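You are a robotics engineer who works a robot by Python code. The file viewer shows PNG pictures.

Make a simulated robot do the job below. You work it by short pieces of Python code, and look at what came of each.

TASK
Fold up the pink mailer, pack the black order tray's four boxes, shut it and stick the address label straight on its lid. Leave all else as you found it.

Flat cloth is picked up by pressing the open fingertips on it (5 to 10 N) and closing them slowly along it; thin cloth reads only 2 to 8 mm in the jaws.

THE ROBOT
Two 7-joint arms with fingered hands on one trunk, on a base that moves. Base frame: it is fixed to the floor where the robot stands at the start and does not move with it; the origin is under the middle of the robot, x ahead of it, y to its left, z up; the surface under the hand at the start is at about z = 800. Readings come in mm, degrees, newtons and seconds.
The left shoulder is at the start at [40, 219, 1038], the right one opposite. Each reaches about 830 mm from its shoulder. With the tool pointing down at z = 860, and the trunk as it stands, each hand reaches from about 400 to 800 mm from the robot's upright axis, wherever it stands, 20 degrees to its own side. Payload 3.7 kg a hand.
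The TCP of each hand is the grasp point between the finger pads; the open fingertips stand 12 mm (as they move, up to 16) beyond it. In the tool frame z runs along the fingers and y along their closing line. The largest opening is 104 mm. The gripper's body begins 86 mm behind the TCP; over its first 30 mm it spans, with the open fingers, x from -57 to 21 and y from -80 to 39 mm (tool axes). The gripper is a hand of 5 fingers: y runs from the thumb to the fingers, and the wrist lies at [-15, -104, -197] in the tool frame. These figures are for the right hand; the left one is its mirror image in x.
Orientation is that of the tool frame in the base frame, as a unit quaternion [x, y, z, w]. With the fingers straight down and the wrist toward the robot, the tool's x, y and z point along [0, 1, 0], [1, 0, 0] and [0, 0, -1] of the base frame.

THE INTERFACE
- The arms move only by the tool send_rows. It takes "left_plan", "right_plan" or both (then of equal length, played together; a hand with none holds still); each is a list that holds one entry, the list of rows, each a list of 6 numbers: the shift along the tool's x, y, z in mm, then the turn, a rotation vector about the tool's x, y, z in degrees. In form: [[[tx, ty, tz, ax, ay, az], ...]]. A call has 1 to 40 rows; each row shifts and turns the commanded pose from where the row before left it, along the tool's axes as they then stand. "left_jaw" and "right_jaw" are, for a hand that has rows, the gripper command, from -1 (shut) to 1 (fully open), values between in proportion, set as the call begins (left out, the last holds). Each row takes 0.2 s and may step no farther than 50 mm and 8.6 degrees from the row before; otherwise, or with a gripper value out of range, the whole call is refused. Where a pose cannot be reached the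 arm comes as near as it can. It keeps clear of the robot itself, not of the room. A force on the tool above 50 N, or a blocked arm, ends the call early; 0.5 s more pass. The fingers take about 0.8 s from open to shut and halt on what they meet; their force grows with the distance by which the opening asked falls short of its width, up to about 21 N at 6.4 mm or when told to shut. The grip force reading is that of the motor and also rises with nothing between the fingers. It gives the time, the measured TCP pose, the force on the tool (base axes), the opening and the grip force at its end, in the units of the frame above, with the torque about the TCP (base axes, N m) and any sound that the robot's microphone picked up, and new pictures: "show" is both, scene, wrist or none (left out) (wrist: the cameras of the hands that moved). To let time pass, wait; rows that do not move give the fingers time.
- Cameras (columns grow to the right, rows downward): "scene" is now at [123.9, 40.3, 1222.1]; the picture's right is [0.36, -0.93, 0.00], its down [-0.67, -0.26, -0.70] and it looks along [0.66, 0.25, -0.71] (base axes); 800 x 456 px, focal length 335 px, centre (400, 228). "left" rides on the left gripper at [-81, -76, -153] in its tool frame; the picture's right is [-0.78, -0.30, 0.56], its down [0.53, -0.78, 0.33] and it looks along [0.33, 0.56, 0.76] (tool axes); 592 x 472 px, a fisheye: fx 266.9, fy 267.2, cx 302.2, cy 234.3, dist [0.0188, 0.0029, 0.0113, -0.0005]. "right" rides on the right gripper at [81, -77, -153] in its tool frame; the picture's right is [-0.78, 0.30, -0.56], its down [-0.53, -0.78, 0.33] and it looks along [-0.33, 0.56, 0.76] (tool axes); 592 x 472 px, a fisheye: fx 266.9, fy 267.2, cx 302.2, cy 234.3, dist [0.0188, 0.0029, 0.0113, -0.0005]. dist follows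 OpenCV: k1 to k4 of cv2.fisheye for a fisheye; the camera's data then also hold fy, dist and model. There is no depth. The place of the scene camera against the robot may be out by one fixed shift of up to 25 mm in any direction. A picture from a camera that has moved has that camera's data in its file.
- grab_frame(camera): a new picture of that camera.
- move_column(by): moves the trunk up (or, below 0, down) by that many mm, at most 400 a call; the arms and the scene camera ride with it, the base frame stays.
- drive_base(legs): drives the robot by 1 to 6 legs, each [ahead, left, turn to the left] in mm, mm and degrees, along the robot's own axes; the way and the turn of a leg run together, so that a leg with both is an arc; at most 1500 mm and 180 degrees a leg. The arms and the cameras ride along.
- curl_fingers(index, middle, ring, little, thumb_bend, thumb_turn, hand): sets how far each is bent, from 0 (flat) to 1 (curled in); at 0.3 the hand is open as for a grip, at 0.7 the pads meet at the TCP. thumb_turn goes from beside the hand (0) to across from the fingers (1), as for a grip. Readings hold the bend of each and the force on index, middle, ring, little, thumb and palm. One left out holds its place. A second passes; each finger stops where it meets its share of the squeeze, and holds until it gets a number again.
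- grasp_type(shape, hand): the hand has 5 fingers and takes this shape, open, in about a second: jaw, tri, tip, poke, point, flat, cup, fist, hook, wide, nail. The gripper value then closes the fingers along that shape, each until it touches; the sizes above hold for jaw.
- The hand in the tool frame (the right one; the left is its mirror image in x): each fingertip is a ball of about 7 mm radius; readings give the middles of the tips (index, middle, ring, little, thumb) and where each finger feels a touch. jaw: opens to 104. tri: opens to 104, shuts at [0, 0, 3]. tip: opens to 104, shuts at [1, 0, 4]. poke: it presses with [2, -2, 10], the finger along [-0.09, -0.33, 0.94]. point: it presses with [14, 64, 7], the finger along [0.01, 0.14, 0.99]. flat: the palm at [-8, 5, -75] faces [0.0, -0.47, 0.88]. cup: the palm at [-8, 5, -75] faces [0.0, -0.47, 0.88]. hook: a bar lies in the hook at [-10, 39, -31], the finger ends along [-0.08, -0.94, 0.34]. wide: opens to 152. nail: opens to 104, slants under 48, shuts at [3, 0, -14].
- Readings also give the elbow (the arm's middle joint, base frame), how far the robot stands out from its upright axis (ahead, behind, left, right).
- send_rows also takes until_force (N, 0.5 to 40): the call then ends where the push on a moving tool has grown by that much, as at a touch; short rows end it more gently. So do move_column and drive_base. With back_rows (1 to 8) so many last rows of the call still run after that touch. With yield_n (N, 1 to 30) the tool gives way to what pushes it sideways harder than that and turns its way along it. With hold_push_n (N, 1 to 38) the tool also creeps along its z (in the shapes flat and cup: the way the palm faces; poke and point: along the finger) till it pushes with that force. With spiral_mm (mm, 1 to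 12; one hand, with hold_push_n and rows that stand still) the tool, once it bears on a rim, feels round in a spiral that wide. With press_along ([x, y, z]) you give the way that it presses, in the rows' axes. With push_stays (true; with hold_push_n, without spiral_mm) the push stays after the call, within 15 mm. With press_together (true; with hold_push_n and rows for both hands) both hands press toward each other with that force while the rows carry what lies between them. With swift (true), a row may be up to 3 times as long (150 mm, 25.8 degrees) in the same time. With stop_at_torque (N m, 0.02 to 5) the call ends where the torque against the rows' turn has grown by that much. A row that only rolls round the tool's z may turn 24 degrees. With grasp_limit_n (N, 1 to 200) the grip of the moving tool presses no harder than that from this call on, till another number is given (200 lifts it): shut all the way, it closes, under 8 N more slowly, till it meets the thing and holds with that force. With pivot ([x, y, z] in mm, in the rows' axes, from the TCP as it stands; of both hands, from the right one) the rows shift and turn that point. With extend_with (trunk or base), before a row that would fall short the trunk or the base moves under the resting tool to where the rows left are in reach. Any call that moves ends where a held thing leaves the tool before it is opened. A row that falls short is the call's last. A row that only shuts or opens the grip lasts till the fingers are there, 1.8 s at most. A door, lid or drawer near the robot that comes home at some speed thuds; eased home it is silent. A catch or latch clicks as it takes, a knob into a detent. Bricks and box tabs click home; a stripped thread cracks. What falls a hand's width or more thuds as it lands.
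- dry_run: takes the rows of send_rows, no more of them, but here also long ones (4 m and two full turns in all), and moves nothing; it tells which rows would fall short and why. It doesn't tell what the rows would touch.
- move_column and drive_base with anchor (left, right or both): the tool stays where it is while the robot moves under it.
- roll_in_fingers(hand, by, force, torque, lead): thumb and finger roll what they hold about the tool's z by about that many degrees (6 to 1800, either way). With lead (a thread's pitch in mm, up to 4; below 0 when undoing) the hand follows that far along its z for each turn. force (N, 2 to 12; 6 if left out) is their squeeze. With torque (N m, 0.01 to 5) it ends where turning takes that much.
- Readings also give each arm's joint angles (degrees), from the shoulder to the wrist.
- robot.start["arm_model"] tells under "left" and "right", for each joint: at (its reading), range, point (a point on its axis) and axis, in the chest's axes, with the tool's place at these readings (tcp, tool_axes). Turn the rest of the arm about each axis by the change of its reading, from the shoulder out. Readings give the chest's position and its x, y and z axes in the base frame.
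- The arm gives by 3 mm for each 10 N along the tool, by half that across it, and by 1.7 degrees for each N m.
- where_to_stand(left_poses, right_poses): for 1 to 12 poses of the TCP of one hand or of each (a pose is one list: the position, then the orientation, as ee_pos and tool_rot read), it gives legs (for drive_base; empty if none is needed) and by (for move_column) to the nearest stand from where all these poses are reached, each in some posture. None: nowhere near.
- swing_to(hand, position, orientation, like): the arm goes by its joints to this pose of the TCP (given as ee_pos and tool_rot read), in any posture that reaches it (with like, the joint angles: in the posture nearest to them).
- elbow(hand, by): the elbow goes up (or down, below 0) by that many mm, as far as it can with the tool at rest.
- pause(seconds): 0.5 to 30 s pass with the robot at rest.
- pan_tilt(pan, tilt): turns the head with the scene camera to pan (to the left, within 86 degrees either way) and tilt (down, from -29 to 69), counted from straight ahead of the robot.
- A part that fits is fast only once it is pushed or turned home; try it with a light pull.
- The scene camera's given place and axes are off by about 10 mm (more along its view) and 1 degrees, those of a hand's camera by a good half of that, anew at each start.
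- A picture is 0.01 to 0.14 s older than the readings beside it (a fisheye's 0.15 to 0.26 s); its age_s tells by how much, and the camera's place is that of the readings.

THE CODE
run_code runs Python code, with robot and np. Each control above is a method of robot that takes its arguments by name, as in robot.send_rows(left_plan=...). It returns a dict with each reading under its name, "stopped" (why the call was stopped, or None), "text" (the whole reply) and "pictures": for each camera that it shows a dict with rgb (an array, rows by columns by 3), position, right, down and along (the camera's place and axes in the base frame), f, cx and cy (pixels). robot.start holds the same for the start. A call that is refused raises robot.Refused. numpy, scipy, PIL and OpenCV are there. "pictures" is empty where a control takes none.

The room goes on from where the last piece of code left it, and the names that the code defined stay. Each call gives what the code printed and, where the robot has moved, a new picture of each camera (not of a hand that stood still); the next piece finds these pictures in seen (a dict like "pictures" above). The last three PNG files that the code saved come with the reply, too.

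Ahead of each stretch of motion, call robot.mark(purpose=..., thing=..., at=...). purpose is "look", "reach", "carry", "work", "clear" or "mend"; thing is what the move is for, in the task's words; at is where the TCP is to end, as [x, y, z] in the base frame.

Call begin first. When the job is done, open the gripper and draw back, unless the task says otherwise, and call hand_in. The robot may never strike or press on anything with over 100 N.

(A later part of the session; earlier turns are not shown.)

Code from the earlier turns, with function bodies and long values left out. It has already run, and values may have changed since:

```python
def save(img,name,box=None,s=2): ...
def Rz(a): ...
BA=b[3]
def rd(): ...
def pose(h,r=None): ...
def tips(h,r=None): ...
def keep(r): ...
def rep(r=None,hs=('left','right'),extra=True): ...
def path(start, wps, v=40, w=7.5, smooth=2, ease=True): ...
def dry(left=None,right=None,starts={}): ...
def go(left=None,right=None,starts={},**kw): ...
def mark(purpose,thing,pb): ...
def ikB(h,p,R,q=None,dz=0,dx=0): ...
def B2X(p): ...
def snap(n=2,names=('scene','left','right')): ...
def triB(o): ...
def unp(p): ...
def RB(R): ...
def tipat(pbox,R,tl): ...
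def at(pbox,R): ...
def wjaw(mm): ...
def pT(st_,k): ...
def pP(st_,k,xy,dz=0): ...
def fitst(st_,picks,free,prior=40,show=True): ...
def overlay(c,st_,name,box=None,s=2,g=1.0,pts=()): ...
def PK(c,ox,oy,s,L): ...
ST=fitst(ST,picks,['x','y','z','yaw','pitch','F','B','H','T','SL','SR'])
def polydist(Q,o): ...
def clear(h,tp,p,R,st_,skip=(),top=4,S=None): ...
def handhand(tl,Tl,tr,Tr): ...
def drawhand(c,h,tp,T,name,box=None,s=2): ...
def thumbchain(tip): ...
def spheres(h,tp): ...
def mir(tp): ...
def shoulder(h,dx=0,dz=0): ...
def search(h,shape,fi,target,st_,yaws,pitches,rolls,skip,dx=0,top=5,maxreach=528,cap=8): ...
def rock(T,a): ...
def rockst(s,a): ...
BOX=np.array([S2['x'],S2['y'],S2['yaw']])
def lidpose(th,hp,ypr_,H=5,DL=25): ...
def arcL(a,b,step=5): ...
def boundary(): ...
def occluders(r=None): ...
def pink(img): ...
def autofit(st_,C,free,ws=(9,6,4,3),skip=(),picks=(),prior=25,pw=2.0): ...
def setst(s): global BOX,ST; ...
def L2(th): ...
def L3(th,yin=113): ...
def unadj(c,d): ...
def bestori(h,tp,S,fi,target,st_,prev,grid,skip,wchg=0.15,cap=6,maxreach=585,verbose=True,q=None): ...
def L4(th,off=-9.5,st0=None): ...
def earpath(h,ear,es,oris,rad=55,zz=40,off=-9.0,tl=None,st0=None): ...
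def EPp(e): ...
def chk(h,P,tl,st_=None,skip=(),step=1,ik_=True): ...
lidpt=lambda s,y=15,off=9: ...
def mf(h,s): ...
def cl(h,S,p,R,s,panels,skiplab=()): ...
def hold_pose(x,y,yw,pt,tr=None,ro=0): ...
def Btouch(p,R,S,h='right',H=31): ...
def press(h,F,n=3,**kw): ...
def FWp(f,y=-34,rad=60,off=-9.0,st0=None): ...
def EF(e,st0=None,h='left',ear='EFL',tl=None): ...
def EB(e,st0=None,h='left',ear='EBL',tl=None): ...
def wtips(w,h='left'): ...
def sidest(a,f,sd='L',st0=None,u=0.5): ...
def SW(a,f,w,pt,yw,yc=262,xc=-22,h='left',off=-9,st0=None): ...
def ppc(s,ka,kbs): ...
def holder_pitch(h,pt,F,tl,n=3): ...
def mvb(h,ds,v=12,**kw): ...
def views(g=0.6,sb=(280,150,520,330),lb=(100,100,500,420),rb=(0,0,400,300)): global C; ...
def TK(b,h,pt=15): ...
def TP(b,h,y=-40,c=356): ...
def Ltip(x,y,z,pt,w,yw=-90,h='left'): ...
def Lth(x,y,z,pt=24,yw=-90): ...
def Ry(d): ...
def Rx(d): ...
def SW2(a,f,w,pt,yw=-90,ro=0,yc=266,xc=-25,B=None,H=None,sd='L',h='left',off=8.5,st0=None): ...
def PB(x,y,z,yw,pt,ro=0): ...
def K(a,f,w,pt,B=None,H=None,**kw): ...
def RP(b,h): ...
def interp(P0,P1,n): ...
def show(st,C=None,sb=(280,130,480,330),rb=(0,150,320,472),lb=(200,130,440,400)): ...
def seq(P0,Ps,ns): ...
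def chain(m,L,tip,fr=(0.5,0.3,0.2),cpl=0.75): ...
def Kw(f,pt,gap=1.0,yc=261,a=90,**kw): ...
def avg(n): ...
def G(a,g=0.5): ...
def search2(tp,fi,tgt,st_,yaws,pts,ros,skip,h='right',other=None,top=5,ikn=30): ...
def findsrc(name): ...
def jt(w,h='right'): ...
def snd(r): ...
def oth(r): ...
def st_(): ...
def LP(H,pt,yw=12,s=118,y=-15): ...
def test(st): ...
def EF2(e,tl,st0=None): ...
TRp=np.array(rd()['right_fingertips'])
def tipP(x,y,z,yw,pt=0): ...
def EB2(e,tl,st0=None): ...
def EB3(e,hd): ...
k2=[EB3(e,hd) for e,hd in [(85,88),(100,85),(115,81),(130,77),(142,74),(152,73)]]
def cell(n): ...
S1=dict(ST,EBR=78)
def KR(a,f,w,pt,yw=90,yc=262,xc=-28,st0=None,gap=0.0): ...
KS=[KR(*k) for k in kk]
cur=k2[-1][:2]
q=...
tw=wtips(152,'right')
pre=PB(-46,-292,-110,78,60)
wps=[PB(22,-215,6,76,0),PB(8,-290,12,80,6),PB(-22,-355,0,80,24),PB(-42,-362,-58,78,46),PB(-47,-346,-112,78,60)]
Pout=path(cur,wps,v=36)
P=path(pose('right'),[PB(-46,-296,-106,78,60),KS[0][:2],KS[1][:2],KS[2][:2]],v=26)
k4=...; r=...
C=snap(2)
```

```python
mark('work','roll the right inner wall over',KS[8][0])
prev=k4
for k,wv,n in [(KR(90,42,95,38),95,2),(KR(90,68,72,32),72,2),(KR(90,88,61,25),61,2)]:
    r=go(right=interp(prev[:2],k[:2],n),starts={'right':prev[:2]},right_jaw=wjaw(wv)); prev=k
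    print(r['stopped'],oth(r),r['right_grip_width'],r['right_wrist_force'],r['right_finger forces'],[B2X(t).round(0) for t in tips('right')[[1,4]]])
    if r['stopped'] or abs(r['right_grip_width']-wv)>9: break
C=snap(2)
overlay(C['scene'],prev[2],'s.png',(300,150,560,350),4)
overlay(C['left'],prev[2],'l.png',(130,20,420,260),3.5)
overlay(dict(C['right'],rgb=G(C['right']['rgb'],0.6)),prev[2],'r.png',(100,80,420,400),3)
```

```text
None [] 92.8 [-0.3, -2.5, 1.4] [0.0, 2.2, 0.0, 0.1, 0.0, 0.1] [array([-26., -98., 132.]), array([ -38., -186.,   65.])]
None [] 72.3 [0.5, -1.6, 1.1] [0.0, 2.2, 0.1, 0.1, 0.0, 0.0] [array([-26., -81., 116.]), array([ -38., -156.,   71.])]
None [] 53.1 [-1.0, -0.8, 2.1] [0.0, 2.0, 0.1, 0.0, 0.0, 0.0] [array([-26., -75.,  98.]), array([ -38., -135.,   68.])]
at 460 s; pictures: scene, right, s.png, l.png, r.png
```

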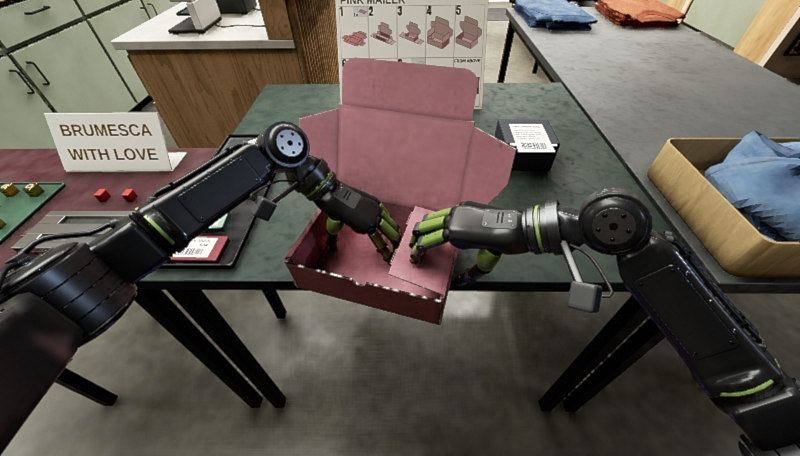

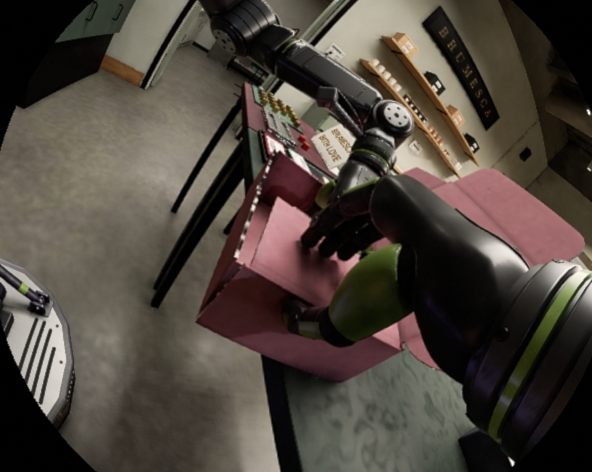

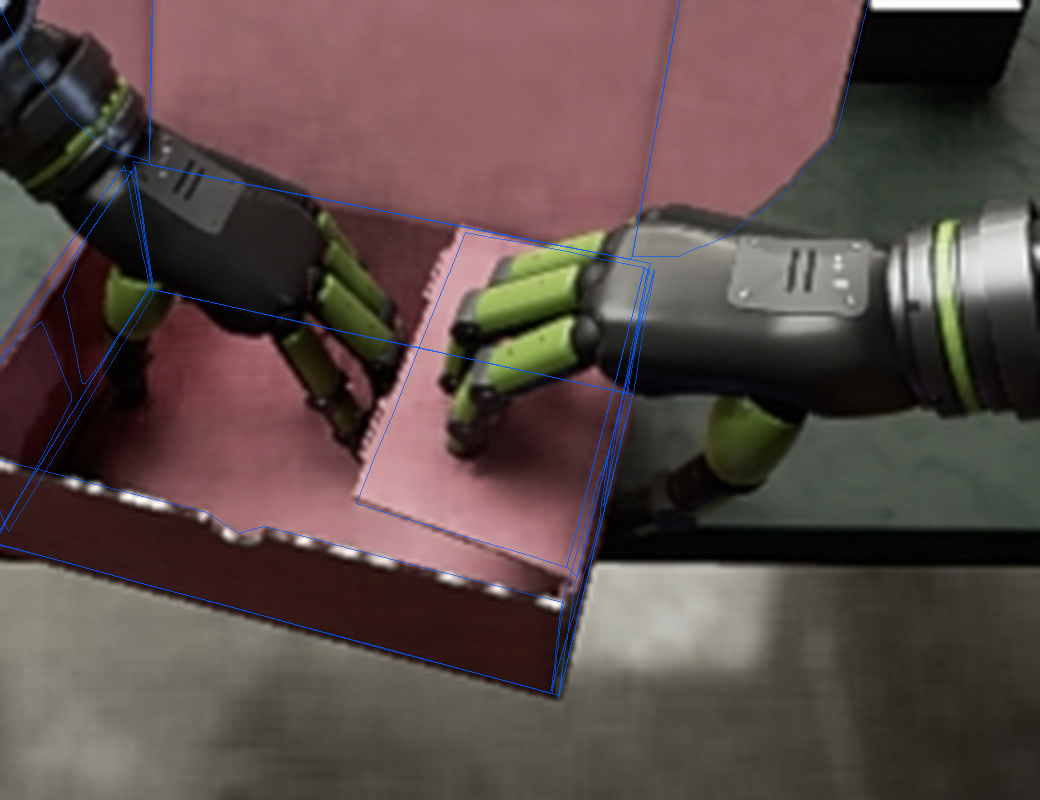

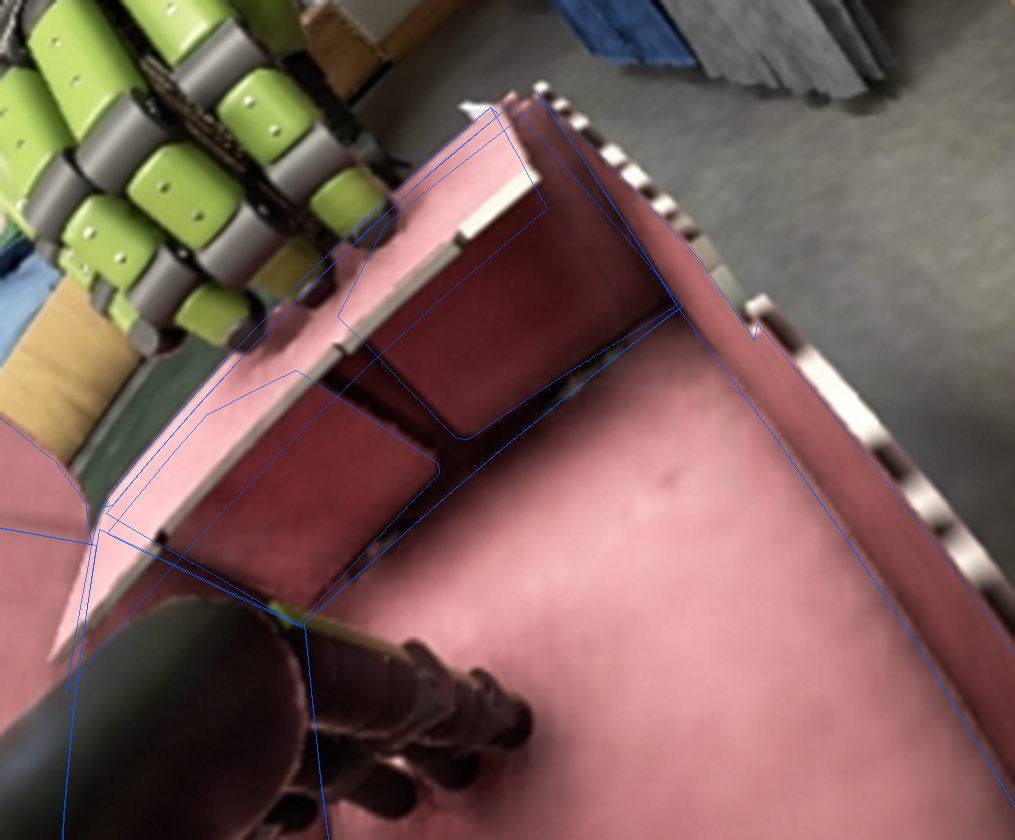

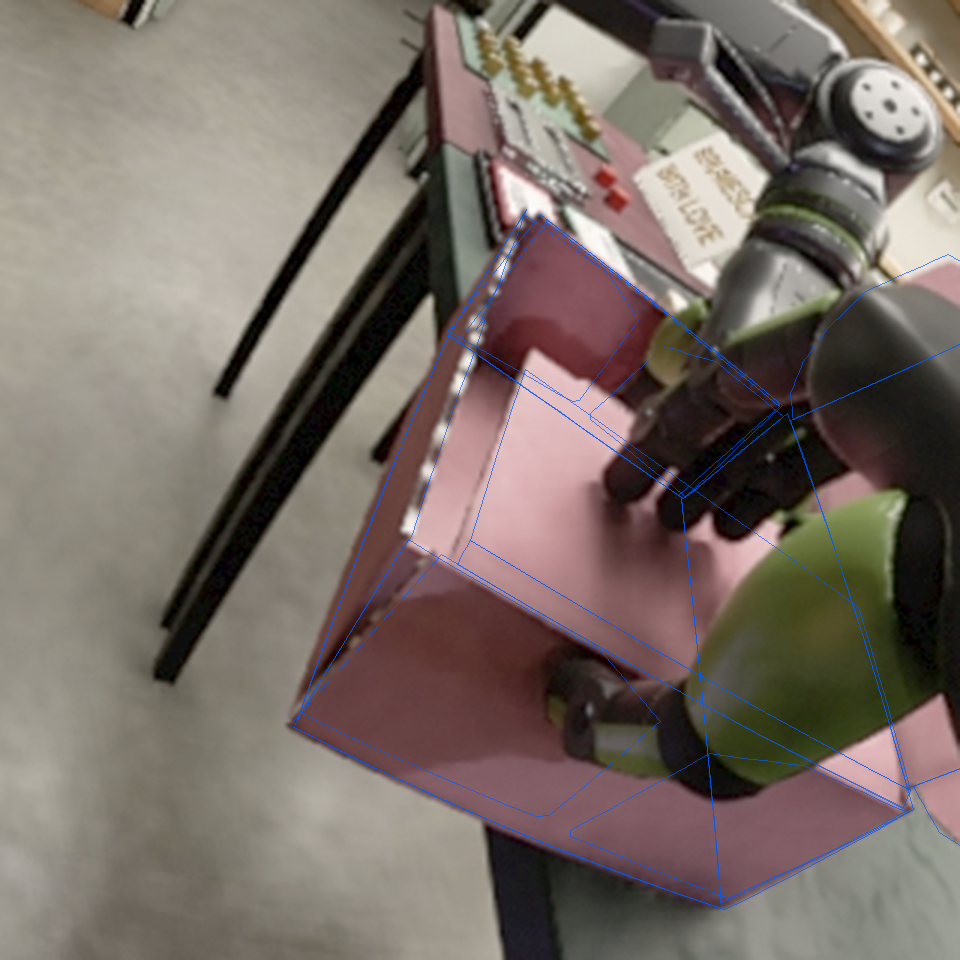

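```python
ka=[KR(90,98,58,20,yc=262),KR(90,112,58,14,yc=265),KR(90,124,58,8,yc=270)]
for k in ka: print(B2X(k[0]).round(0),B2X(k[0]+k[1]@k[3][1]).round(0),B2X(k[0]+k[1]@k[3][4]).round(0))
mark('work','roll the right inner wall over',ka[-1][0])
r=go(right=path(prev[:2],[k[:2] for k in ka],v=10,w=5),starts={'right':prev[:2]}); prev=ka[-1]
def sr():
    r=rd(); print(r['stopped'],oth(r),'w',r['right_grip_width'],'FR',(np.array(r['right_wrist_force'])@Rz(BA)@Rz(BOX[2])).round(1),r['right_finger forces'],[B2X(t).round(1).tolist() for t in tips('right')[[0,1,4]]],r['right_bend'],'FL',(np.array(r['left_wrist_force'])@Rz(BA)@Rz(BOX[2])).round(1),r['left_finger forces'])
sr()
C=snap(3)
overlay(C['scene'],prev[2],'s.png',(300,150,560,350),4)
overlay(dict(C['left'],rgb=G(C['left']['rgb'],0.7)),prev[2],'l.png',(130,20,420,260),3.5)
save(G(C['right']['rgb'],0.6),'r.png',(180,230,330,380),6)
```

```text
[ -39. -102.   79.] [-28. -66.  87.] [ -39. -135.   63.]
[ -39. -100.   68.] [-28. -64.  72.] [ -39. -135.   56.]
[ -39. -100.   58.] [-28. -63.  57.] [ -39. -136.   49.]
None [] w 61.6 FR [-0.2  0.9  1.6] [0.4, 1.8, 0.1, 0.0, 0.0, 0.0] [[-45.4, -66.6, 61.9], [-27.8, -65.3, 62.2], [-39.2, -140.2, 52.5]] [0.47, 0.46, 0.47, 0.47, 0.46, 1.0] FL [-2.3  4.1 25.7] [0.1, 16.3, 0.0, 0.0, 9.7, 0.0]
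at 461 s; pictures: scene, right, s.png, l.png, r.png
```

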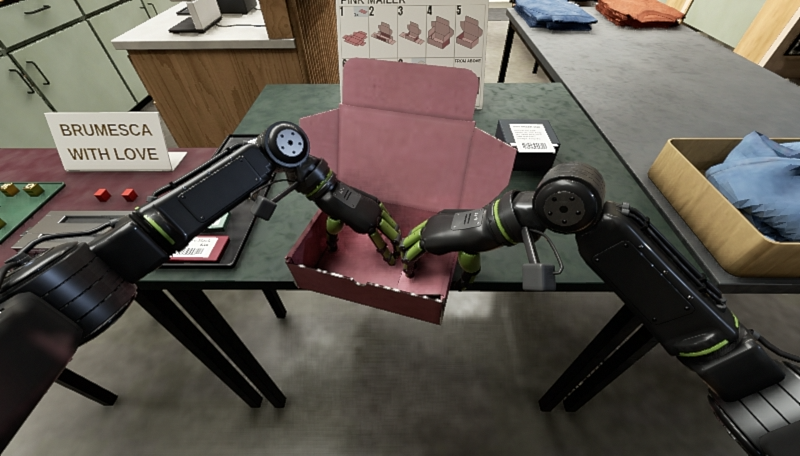

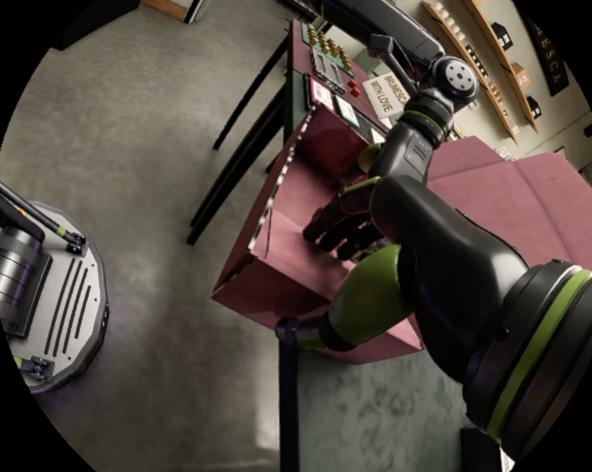

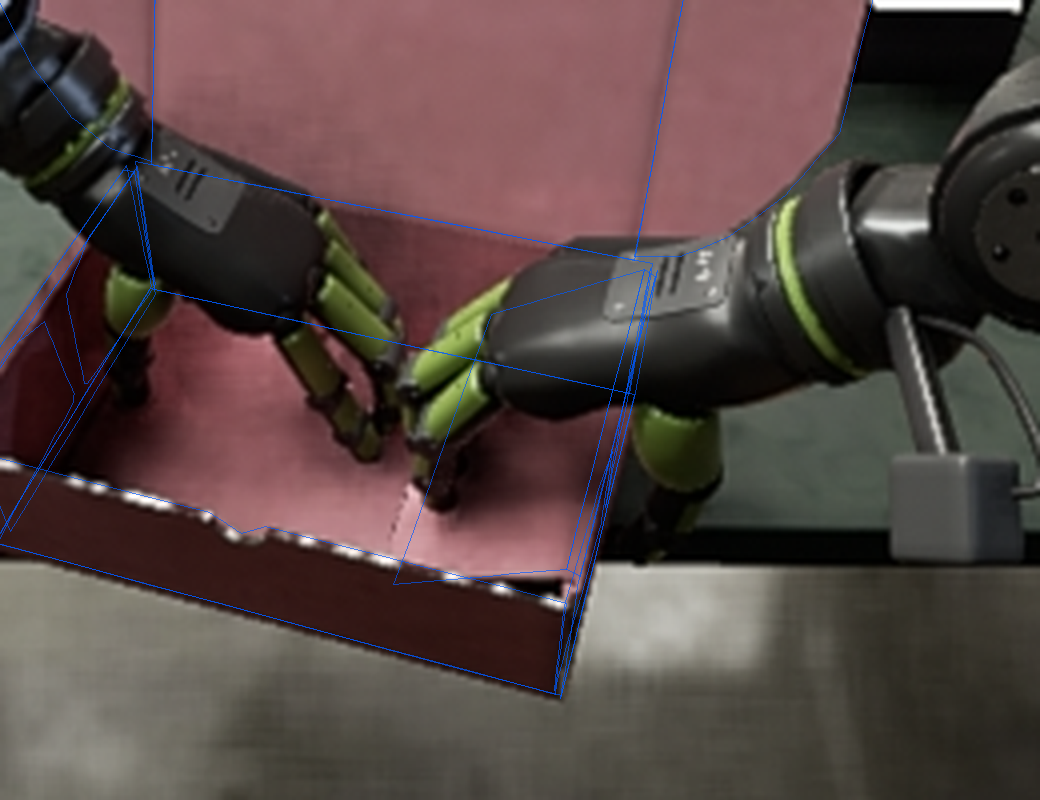

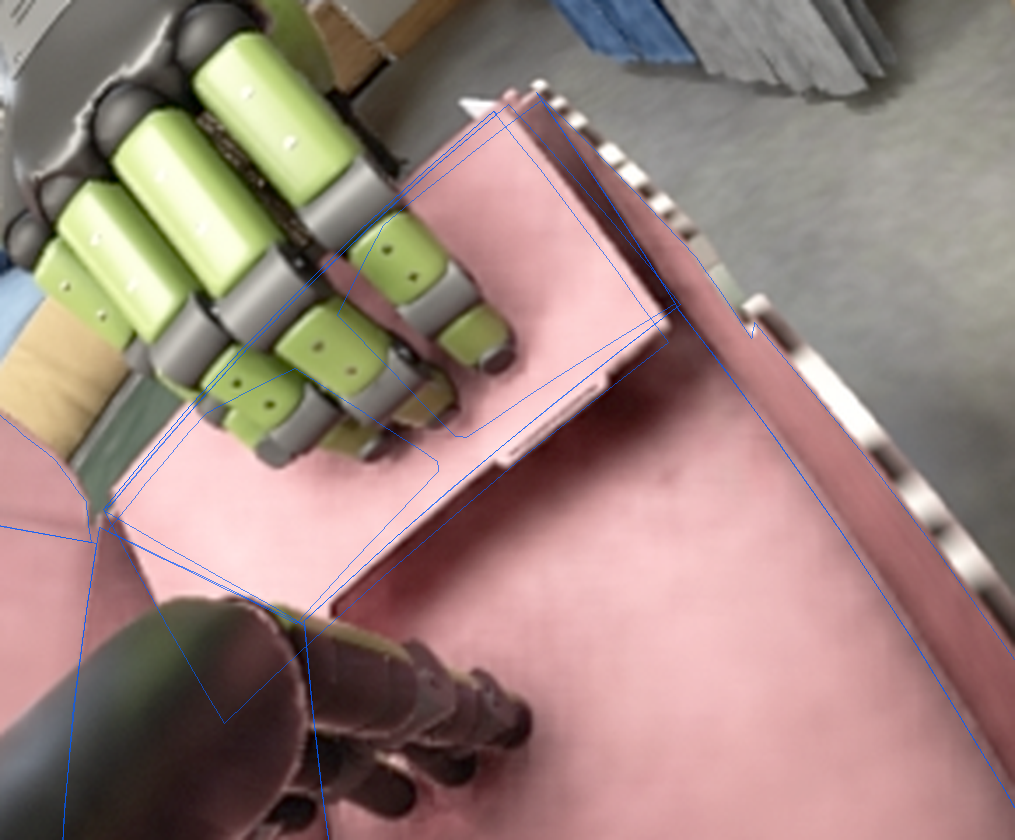

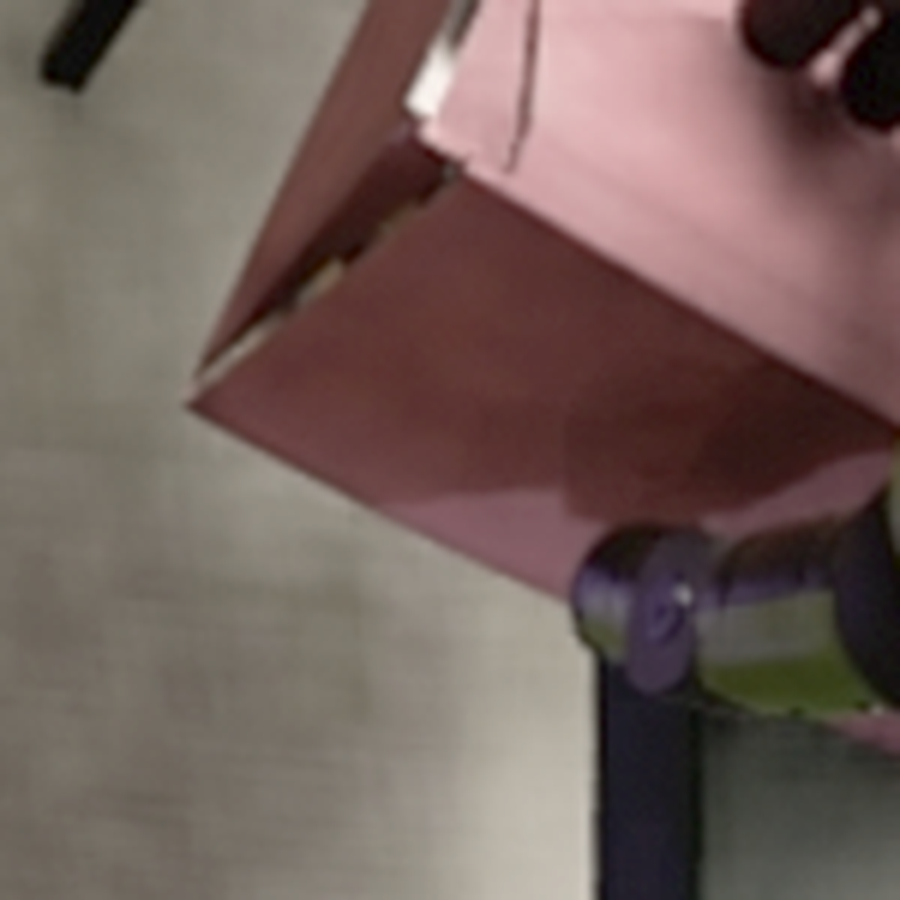

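```python
kb=KR(90,142,38,5,yc=265)
print(B2X(kb[0]).round(0),B2X(kb[0]+kb[1]@kb[3][1]).round(0),B2X(kb[0]+kb[1]@kb[3][4]).round(0))
mark('work','roll the right inner wall over',kb[0])
r=go(right=interp(prev[:2],kb[:2],3),starts={'right':prev[:2]},right_jaw=wjaw(38)); prev=kb
sr()
C=snap(3)
overlay(dict(C['left'],rgb=G(C['left']['rgb'],0.7)),prev[2],'l.png',(130,20,420,260),3.5)
save(G(C['right']['rgb'],0.6),'r.png',(180,210,330,360),6)
```

```text
[ -39. -104.   47.] [-28. -77.  45.] [ -39. -130.   42.]
None [] w 45.0 FR [-1.4  0.9  2.4] [1.9, 0.8, 0.1, 0.0, 1.8, 0.0] [[-44.9, -74.4, 47.4], [-28.2, -74.0, 47.9], [-38.3, -132.6, 42.7]] [0.52, 0.51, 0.52, 0.55, 0.54, 1.0] FL [-3.1  4.7 25.4] [0.0, 14.9, 0.0, 0.0, 10.5, 0.1]
at 463 s; pictures: scene, right, l.png, r.png
```

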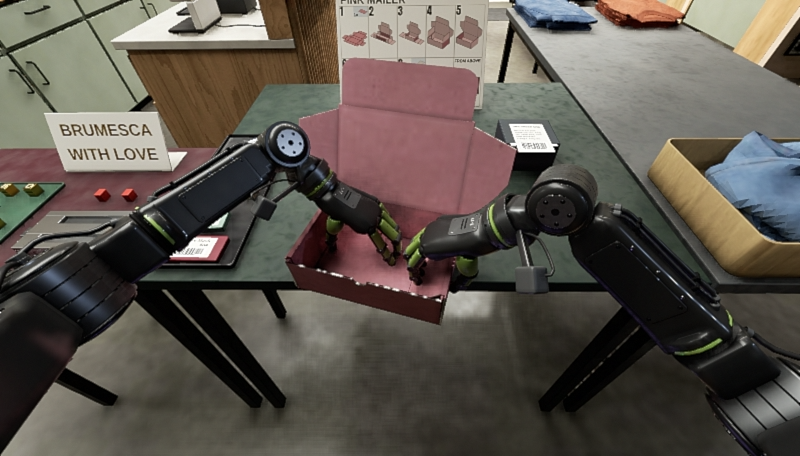

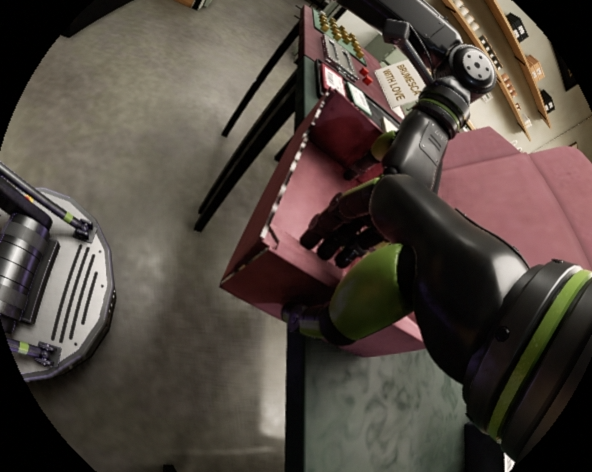

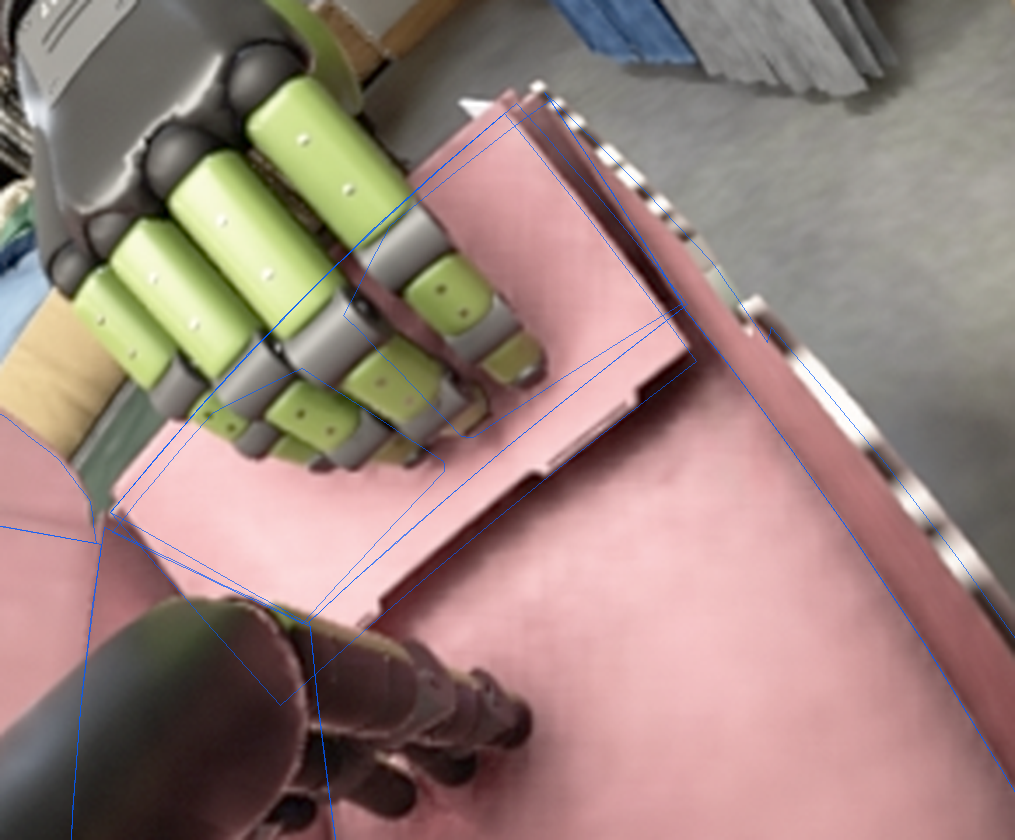

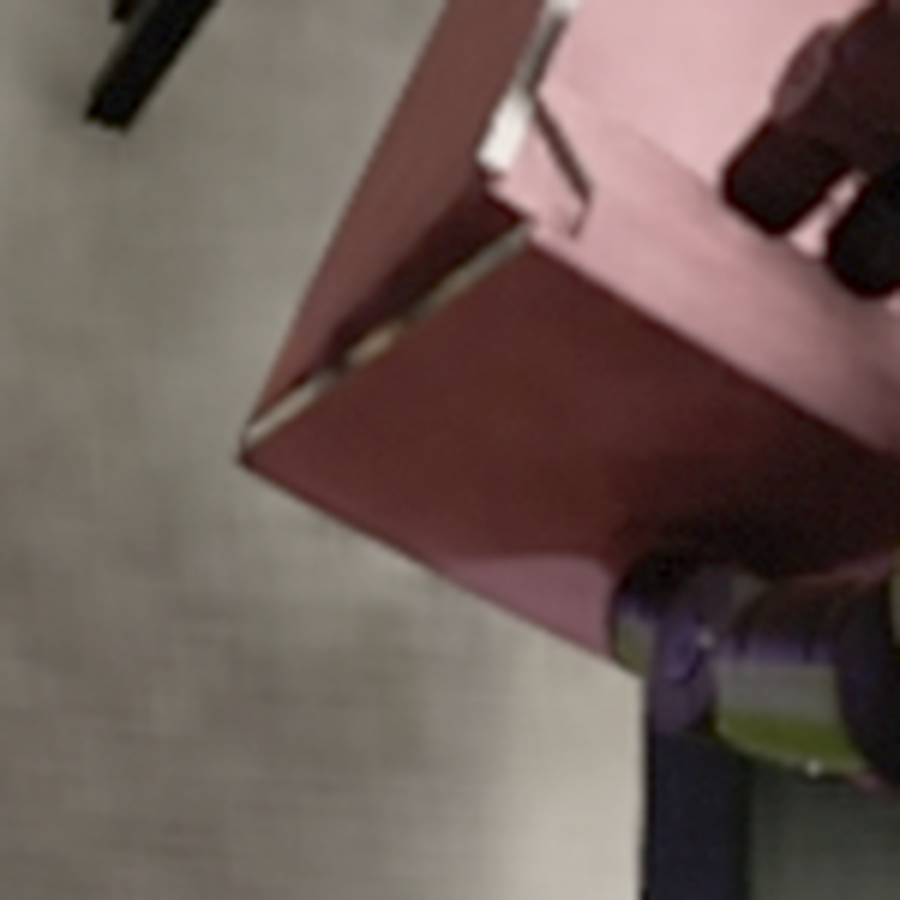

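```python
setst(dict(ST,SR=90,UR=38,IR=102,EFR=90,EBR=90,F=87))
shutL=np.array([[-6,7,4],[11,7,4],[27,8,0],[42,10,-12],[0,-8,3.]])
tR=np.array(rd()['right_fingertips']); TR=pose('right')
tR2=wtips(6,'right'); TR2=PB(-39,-119,30,90,2)
skL=[(k,['i3','m3','r3','t3']) for k in('UR','IR','SR','EBR','EFR')]
res=[]
for x in (36,42,48,54):
  for yw in (-105,-98,-90,-82,-75):
    for pt in (-10,0,10,20):
      for ro in (-15,-8,0,8):
        p,R=PB(x,-119,97,yw,pt,ro)
        c=clear('left',shutL,p,R,ST,skL,2); h1=handhand(shutL,(p,R),tR,TR); h2=handhand(shutL,(p,R),tR2,TR2)
        res.append((min(c[0][0],h1[0],h2[0]),x,yw,pt,ro,c[0],h1,h2))
res.sort(reverse=True)
for o in res[:14]:
    p,R=PB(o[1],-119,97,*o[2:5]); print(o,ikB('left',p,R)[1][:50])
print()
for o in [o for o in res if o[2]==-90 and o[3] in(0,10) and o[4] in(0,-8)]: print(o)
```

```text
(7.2, 36, -90, 10, -8, (7.2, 'DR', 'l3'), (9.4, 'i1', 'palm'), (7.4, 'i2', 'palm')) e   0 a  0 mar  26 q[ 73.   3. -63.  52. 105. -82.
(6.7, 36, -90, 0, -8, (6.7, 'DR', 'l3'), (10.0, 'i1', 'palm'), (8.2, 'i1', 'palm')) e   0 a  0 mar  23 q[ 78.  -0. -70.  50. 103. -84.
(6.3, 36, -90, 20, -8, (7.5, 'DR', 'l3'), (8.3, 'i1', 'palm'), (6.3, 'i2', 'palm')) e   0 a  0 mar  27 q[ 67.   4. -56.  53. 107. -81.
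(6.3, 36, -90, -10, -8, (6.3, 'DR', 'l3'), (11.2, 'i1', 'palm'), (9.0, 'i1', 'palm')) e   0 a  0 mar  18 q[ 83.  -5. -76.  47. 102. -86.
(6.2, 36, -82, 10, -8, (6.6, 'DR', 'l3'), (6.2, 't1', 'palm'), (6.5, 't2', 'palm')) e   0 a  0 mar  30 q[ 71.   7. -63.  61. 101. -76.
(5.9, 36, -82, 0, -8, (5.9, 'DR', 'l3'), (8.2, 't1', 'palm'), (7.1, 't2', 'palm')) e   0 a  0 mar  26 q[ 77.   3. -70.  57. 100. -79.
(5.7, 42, -90, 20, 0, (5.7, 'DR', 'l3'), (7.0, 'i1', 'palm'), (8.3, 'i2', 'palm')) e   0 a  0 mar  30 q[ 65.   7. -55.  60. 104. -77.
(5.4, 42, -98, 20, 0, (6.6, 'DR', 'l3'), (5.4, 'i1', 'palm'), (6.5, 'i2', 'palm')) e   0 a  0 mar  26 q[ 69.   3. -56.  49. 108. -84.
(5.2, 42, -90, 10, 0, (5.2, 'DR', 'l3'), (7.1, 'i1', 'palm'), (9.1, 'i1', 'palm')) e   0 a  0 mar  29 q[ 71.   6. -63.  61. 101. -77.
(5.1, 36, -82, -10, -8, (5.1, 'DR', 'l3'), (9.2, 't2', 'palm'), (8.5, 't2', 'palm')) e   0 a  0 mar  21 q[ 82.  -2. -76.  52.  99. -83.
(4.9, 42, -98, 10, 0, (6.5, 'DR', 'l3'), (4.9, 'i1', 'palm'), (6.4, 'i1', 'palm')) e   0 a  0 mar  25 q[ 73.   2. -63.  52. 105. -83.
(4.9, 42, -105, -10, -8, (4.9, 'DR', 'l3'), (7.3, 'i1', 'palm'), (5.7, 'i1', 'palm')) e   0 a  0 mar  10 q[ 84. -13. -75.  29. 103. -95.
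(4.8, 36, -75, -10, -8, (4.8, 'DR', 'l3'), (7.2, 't2', 'palm'), (6.4, 't2', 'palm')) e   0 a  0 mar  23 q[ 82.  -0. -77.  56.  97. -81.
(4.8, 36, -90, 20, -15, (4.8, 'DR', 'l3'), (14.2, 'i1', 'palm'), (9.9, 'i2', 'palm')) e   0 a  0 mar  24 q[ 69.   1. -55.  43. 109. -86.

(7.2, 36, -90, 10, -8, (7.2, 'DR', 'l3'), (9.4, 'i1', 'palm'), (7.4, 'i2', 'palm'))
(6.7, 36, -90, 0, -8, (6.7, 'DR', 'l3'), (10.0, 'i1', 'palm'), (8.2, 'i1', 'palm'))
(5.2, 42, -90, 10, 0, (5.2, 'DR', 'l3'), (7.1, 'i1', 'palm'), (9.1, 'i1', 'palm'))
(4.6, 42, -90, 0, 0, (4.6, 'DR', 'l3'), (8.2, 'i1', 'palm'), (8.4, 'i1', 'palm'))
(2.4, 36, -90, 0, 0, (10.2, 'DR', 'l3'), (2.4, 'i1', 'palm'), (2.5, 'i1', 'palm'))
(1.6, 42, -90, 10, -8, (1.6, 'DR', 'l3'), (15.3, 'i1', 'palm'), (13.1, 'i2', 'palm'))
(1.2, 42, -90, 0, -8, (1.2, 'DR', 'l3'), (15.9, 'i1', 'palm'), (14.1, 'i1', 'palm'))
(1.1, 36, -90, 10, 0, (10.8, 'DR', 'l3'), (1.1, 'i1', 'palm'), (3.2, 'i1', 'palm'))
(-0.4, 48, -90, 10, 0, (-0.4, 'DR', 'l3'), (13.1, 'i1', 'palm'), (15.0, 'i1', 'palm'))
(-1.0, 48, -90, 0, 0, (-1.0, 'DR', 'l3'), (14.0, 'i1', 'palm'), (14.4, 'i1', 'palm'))
(-4.0, 48, -90, 10, -8, (-4.0, 'DR', 'l3'), (21.2, 'i1', 'palm'), (18.9, 'i2', 'palm'))
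(-4.4, 48, -90, 0, -8, (-4.4, 'DR', 'l3'), (21.8, 'i1', 'palm'), (20.0, 'i1', 'palm'))
(-5.9, 54, -90, 10, 0, (-5.9, 'DR', 'l3'), (19.1, 'i1', 'palm'), (20.8, 'i1', 'palm'))
(-6.5, 54, -90, 0, 0, (-6.5, 'DR', 'l3'), (19.9, 'i1', 'palm'), (20.3, 'i1', 'palm'))
(-8.1, 54, -90, 10, -8, (-8.1, 'DR', 'l3'), (27.1, 'i1', 'palm'), (24.7, 'i2', 'palm'))
(-8.1, 54, -90, 0, -8, (-8.1, 'DR', 'l2'), (27.7, 'i1', 'palm'), (25.7, 'i2', 'palm'))
at 463 s; pictures: none, as the robot has not moved
```

```python
pL,RL=pose('left'); print(B2X(pL))
up=(pL+[0,0,62],RL)
preT=PB(41,-119.5,110,-90,4,-4)
wps=[PB(22,15,122,-89,3,-2),PB(44,-50,136,-90,4,-4),PB(44,-112,128,-90,4,-4),preT]
PL=path(up,wps,v=30); q=None
tlo=np.array(rd()['left_fingertips'])
for i,x in enumerate(PL):
    tl=tlo if i<1 else (tlo+shutL)/2 if i<3 else shutL
    q,tx=ikB('left',*x,q); print(B2X(x[0]).round(0),clear('left',tl,*x,ST,[],2),handhand(tl,x,tR,TR),tx[:50])
print(tlo)
```

```text
[ 9.  41.5 13.4]
[12. 34. 88.] [(17.5, 'IL', 't3'), (18.4, 'UL', 't3')] (29.0, 'i3', 'r1') e   0 a  0 mar  33 q[ 72.  26. -66.  71. 104. -82.
[ 20.  20. 112.] [(31.7, 'H', 'l3'), (42.5, 'B', 'r3')] (42.0, 'm1', 'palm') e   0 a  0 mar  31 q[ 76.  23. -66.  67. 107. -84.
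[ 28.  -3. 126.] [(28.7, 'H', 'l3'), (46.8, 'B', 'r3')] (26.1, 'i2', 'palm') e   0 a  0 mar  29 q[ 78.  18. -67.  63. 108. -86.
[ 37. -30. 132.] [(20.9, 'H', 'l3'), (42.7, 'T', 'palm')] (27.1, 'i2', 'palm') e   0 a  0 mar  29 q[ 79.  13. -66.  59. 107. -86.
[ 44. -58. 135.] [(15.9, 'H', 'l3'), (35.6, 'T', 'palm')] (15.5, 'i2', 'palm') e   0 a  0 mar  29 q[ 80.   9. -66.  55. 107. -86.
[ 44. -87. 131.] [(14.2, 'H', 'l3'), (19.7, 'DR', 'l3')] (11.5, 'i2', 'palm') e   0 a  0 mar  29 q[ 79.   6. -67.  55. 106. -84.
[  43. -112.  122.] [(11.5, 'DR', 'l3'), (13.4, 'H', 'l3')] (11.9, 'i1', 'palm') e   0 a  0 mar  26 q[ 78.   3. -67.  55. 104. -82.
[  41. -120.  110.] [(8.8, 'DR', 'l3'), (12.1, 'UR', 'm3')] (10.5, 'i1', 'palm') e   0 a  0 mar  26 q[ 77.   3. -67.  55. 103. -81.
[[ -5.7  56.8   2.9]
 [ 10.6  57.9   3.9]
 [ 27.9  57.4   0. ]
 [ 42.2  55.5 -18.1]
 [  0.3 -57.    2.1]]
at 463 s; pictures: none, as the robot has not moved
```

```python
mark('reach','top of the right side wall',preT[0])
r=go(left=[(pL+[0,0,18],RL),(pL+[0,0,45],RL),(pL+[0,0,72],RL)])
print(B2X(pose('left')[0])); sr()
r=go(left=path(pose('left'),wps,v=30),left_jaw=-1)
sr(); print(B2X(pose('left')[0]),[B2X(t).round(1).tolist() for t in tips('left')],rd()['left_fingertips'])
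C=snap(3)
overlay(C['scene'],ST,'s.png',(300,130,560,350),4)
overlay(dict(C['left'],rgb=G(C['left']['rgb'],0.7)),ST,'l.png',(170,150,420,370),4)
overlay(dict(C['right'],rgb=G(C['right']['rgb'],0.6)),ST,'r.png',(180,130,460,380),3.5)
```

```text
[ 7.9 41.6 70.7]
stopped in row 3 (right hand): the held thing left the tool; the commanded pose is now the measured one ['stopped in row 3 (right hand): the held thing left the tool; the commanded pose is now the measured one'] w 36.9 FR [-0.7 -0.1  1.8] [0.5, 1.2, 0.0, 0.1, 0.1, 0.0] [[-43.2, -76.9, 46.6], [-26.2, -78.6, 47.3], [-36.4, -132.0, 43.4]] [0.55, 0.54, 0.55, 0.55, 0.56, 1.0] FL [-0.6 -0.1  0.4] [0.0, 0.0, 0.0, 0.1, 0.1, 0.0]
stopped in row 1 (right hand): the held thing left the tool; the commanded pose is now the measured one ['stopped in row 1 (right hand): the held thing left the tool; the commanded pose is now the measured one'] w 37.6 FR [-0.2  0.5  1.4] [1.0, 0.8, 0.1, 0.1, 0.0, 0.1] [[-43.3, -76.7, 47.1], [-26.9, -77.9, 47.9], [-36.5, -131.8, 43.9]] [0.55, 0.55, 0.55, 0.55, 0.57, 1.0] FL [-0.6  0.1 -0.3] [0.1, 0.0, 0.0, 0.0, 0.0, 0.0]
[ 7.9 41.6 70.6] [[3.5, -5.1, 68.0], [20.4, -5.9, 67.0], [37.4, -7.4, 71.8], [52.4, -6.0, 87.4], [6.8, 92.2, 66.2]] [[-5.8, 46.5, 3.2], [11.1, 47.7, 4.3], [28.0, 49.8, -0.5], [43.1, 49.1, -16.0], [0.3, -50.7, 3.7]]
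at 466 s; pictures: scene, right, left, s.png, l.png, r.png
```

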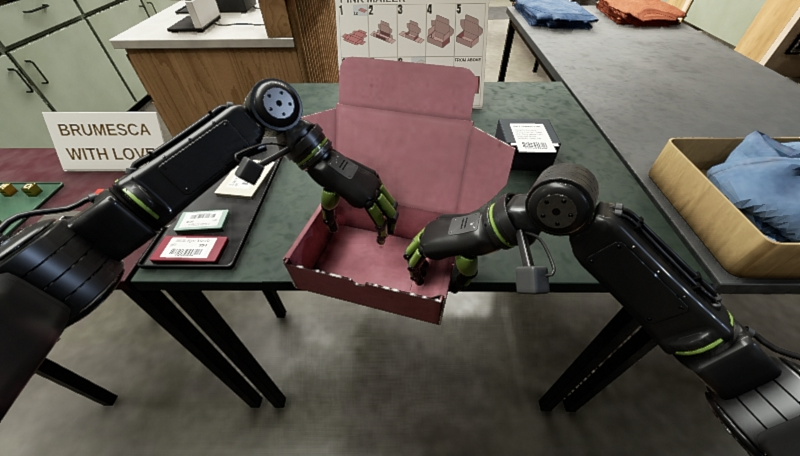

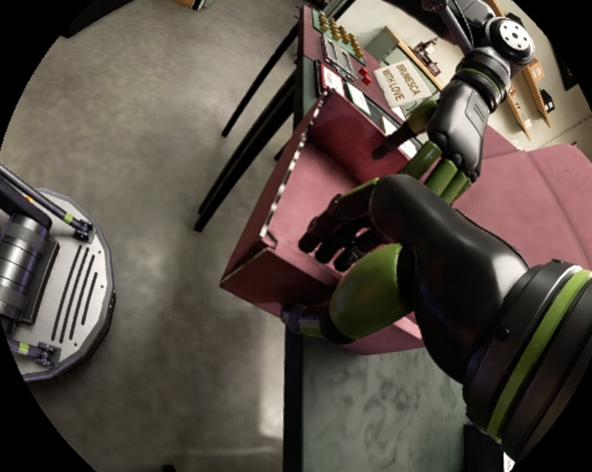

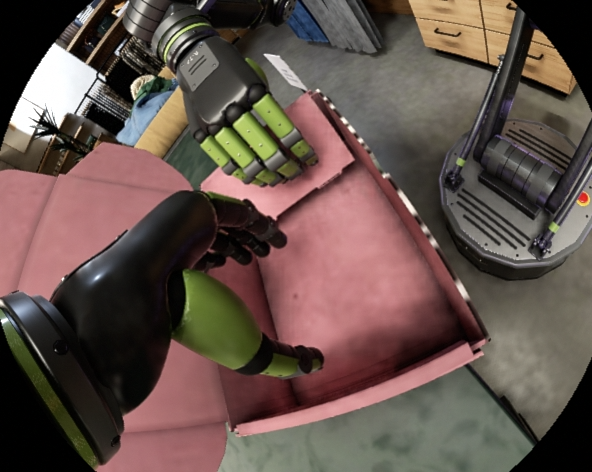

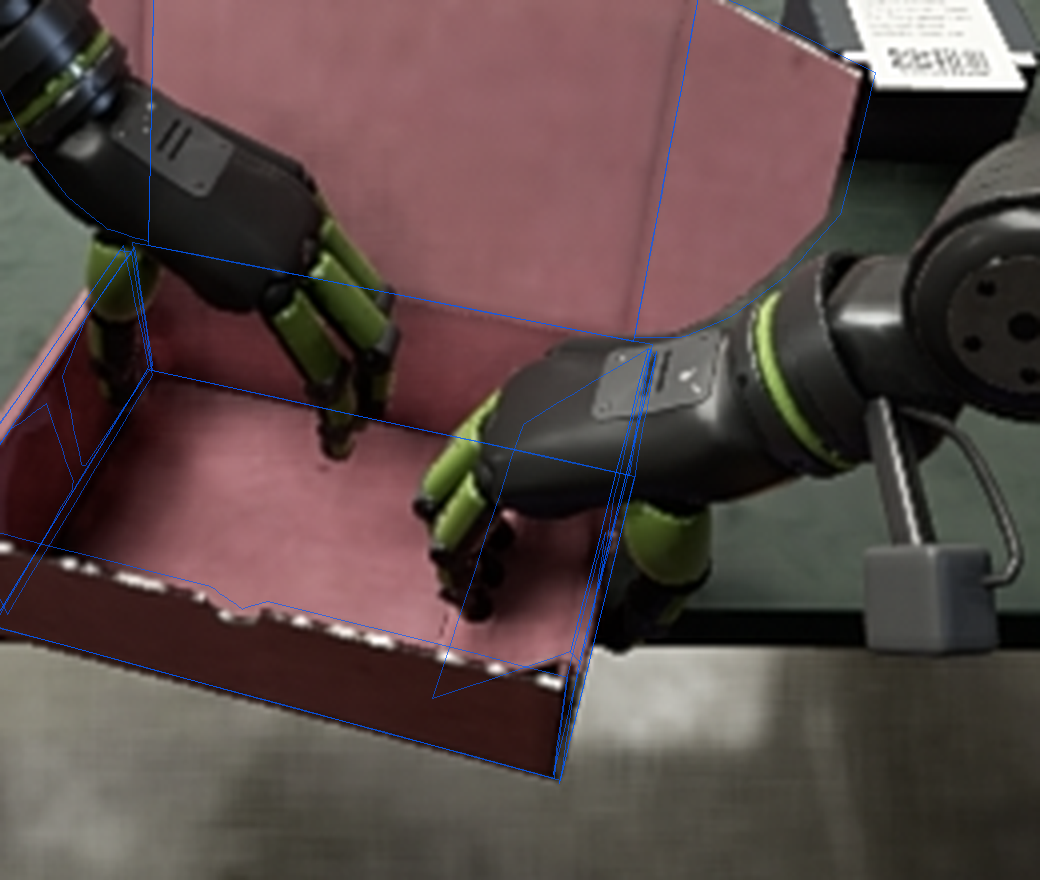

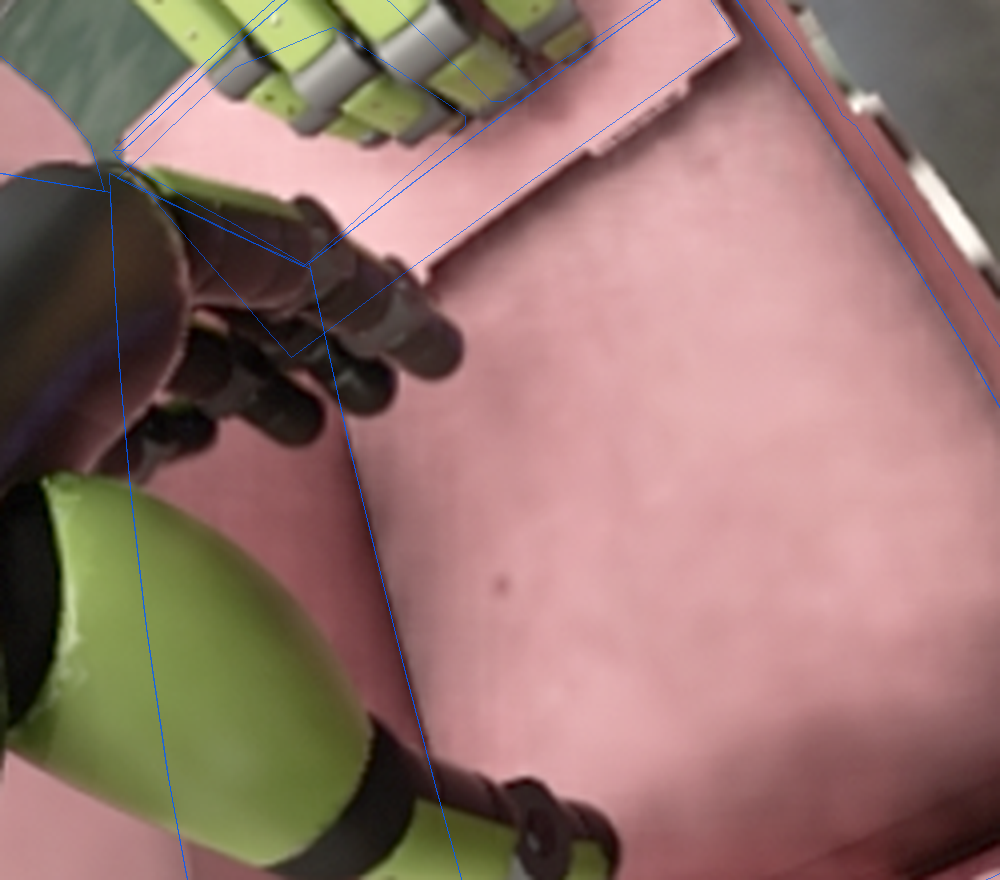

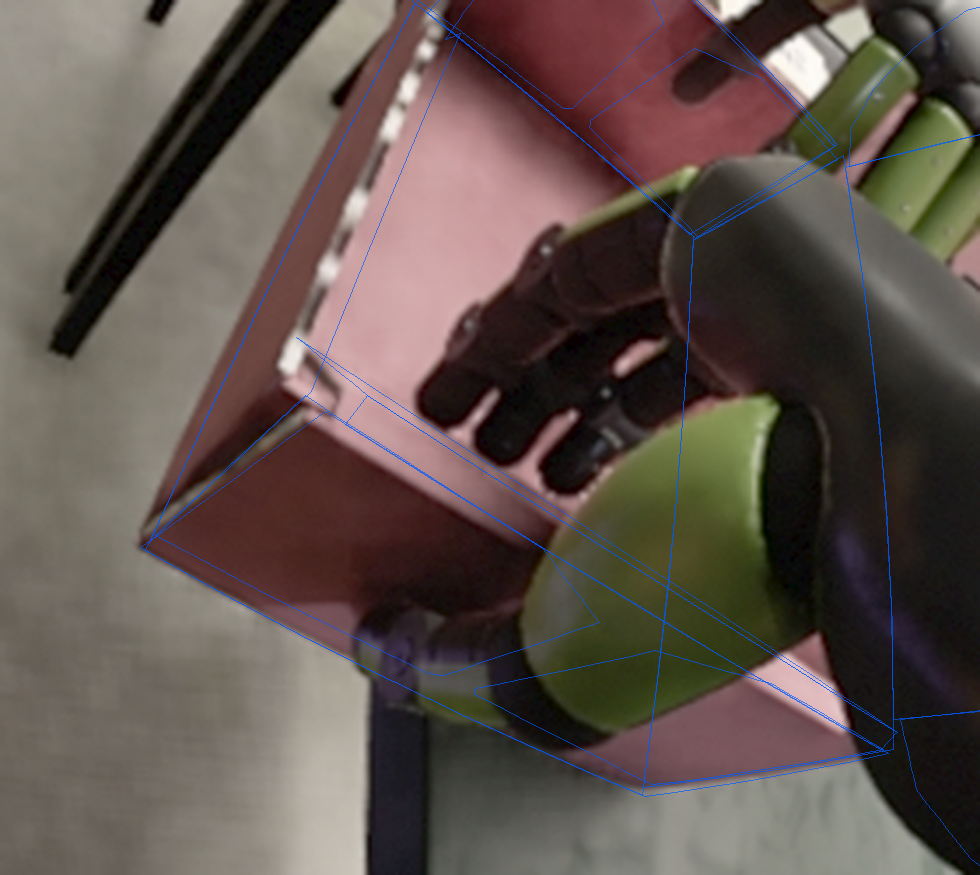

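```python
C=snap(4)
s1=autofit(dict(ST,F=85),C,['x','y','z','yaw','roll','pitch','F','B','H','SR','IR'],skip=('EFL','EBL','IL','UL','EFR','EBR','UR'))
overlay(C['scene'],s1,'s.png',(270,130,560,350),3.6)
overlay(dict(C['left'],rgb=G(C['left']['rgb'],0.7)),s1,'l.png',(150,60,520,450),2.6)
overlay(dict(C['right'],rgb=G(C['right']['rgb'],0.6)),s1,'r.png',(180,130,460,380),3.5)
```

```text
{'x': (-162.2, 15.9), 'y': (43.5, 4.7), 'z': (-8.0, 13.6), 'yaw': (-16.2, 0.3), 'roll': (-0.2, 0.2), 'pitch': (6.1, 9.7), 'F': (86.5, 12.5), 'B': (82.7, 13.8), 'H': (-19.1, 11.7), 'SR': (90.0, 25.0), 'IR': (102.0, 25.0)} [52, 33, 15] med 0.42
at 468 s; pictures: s.png, l.png, r.png
```

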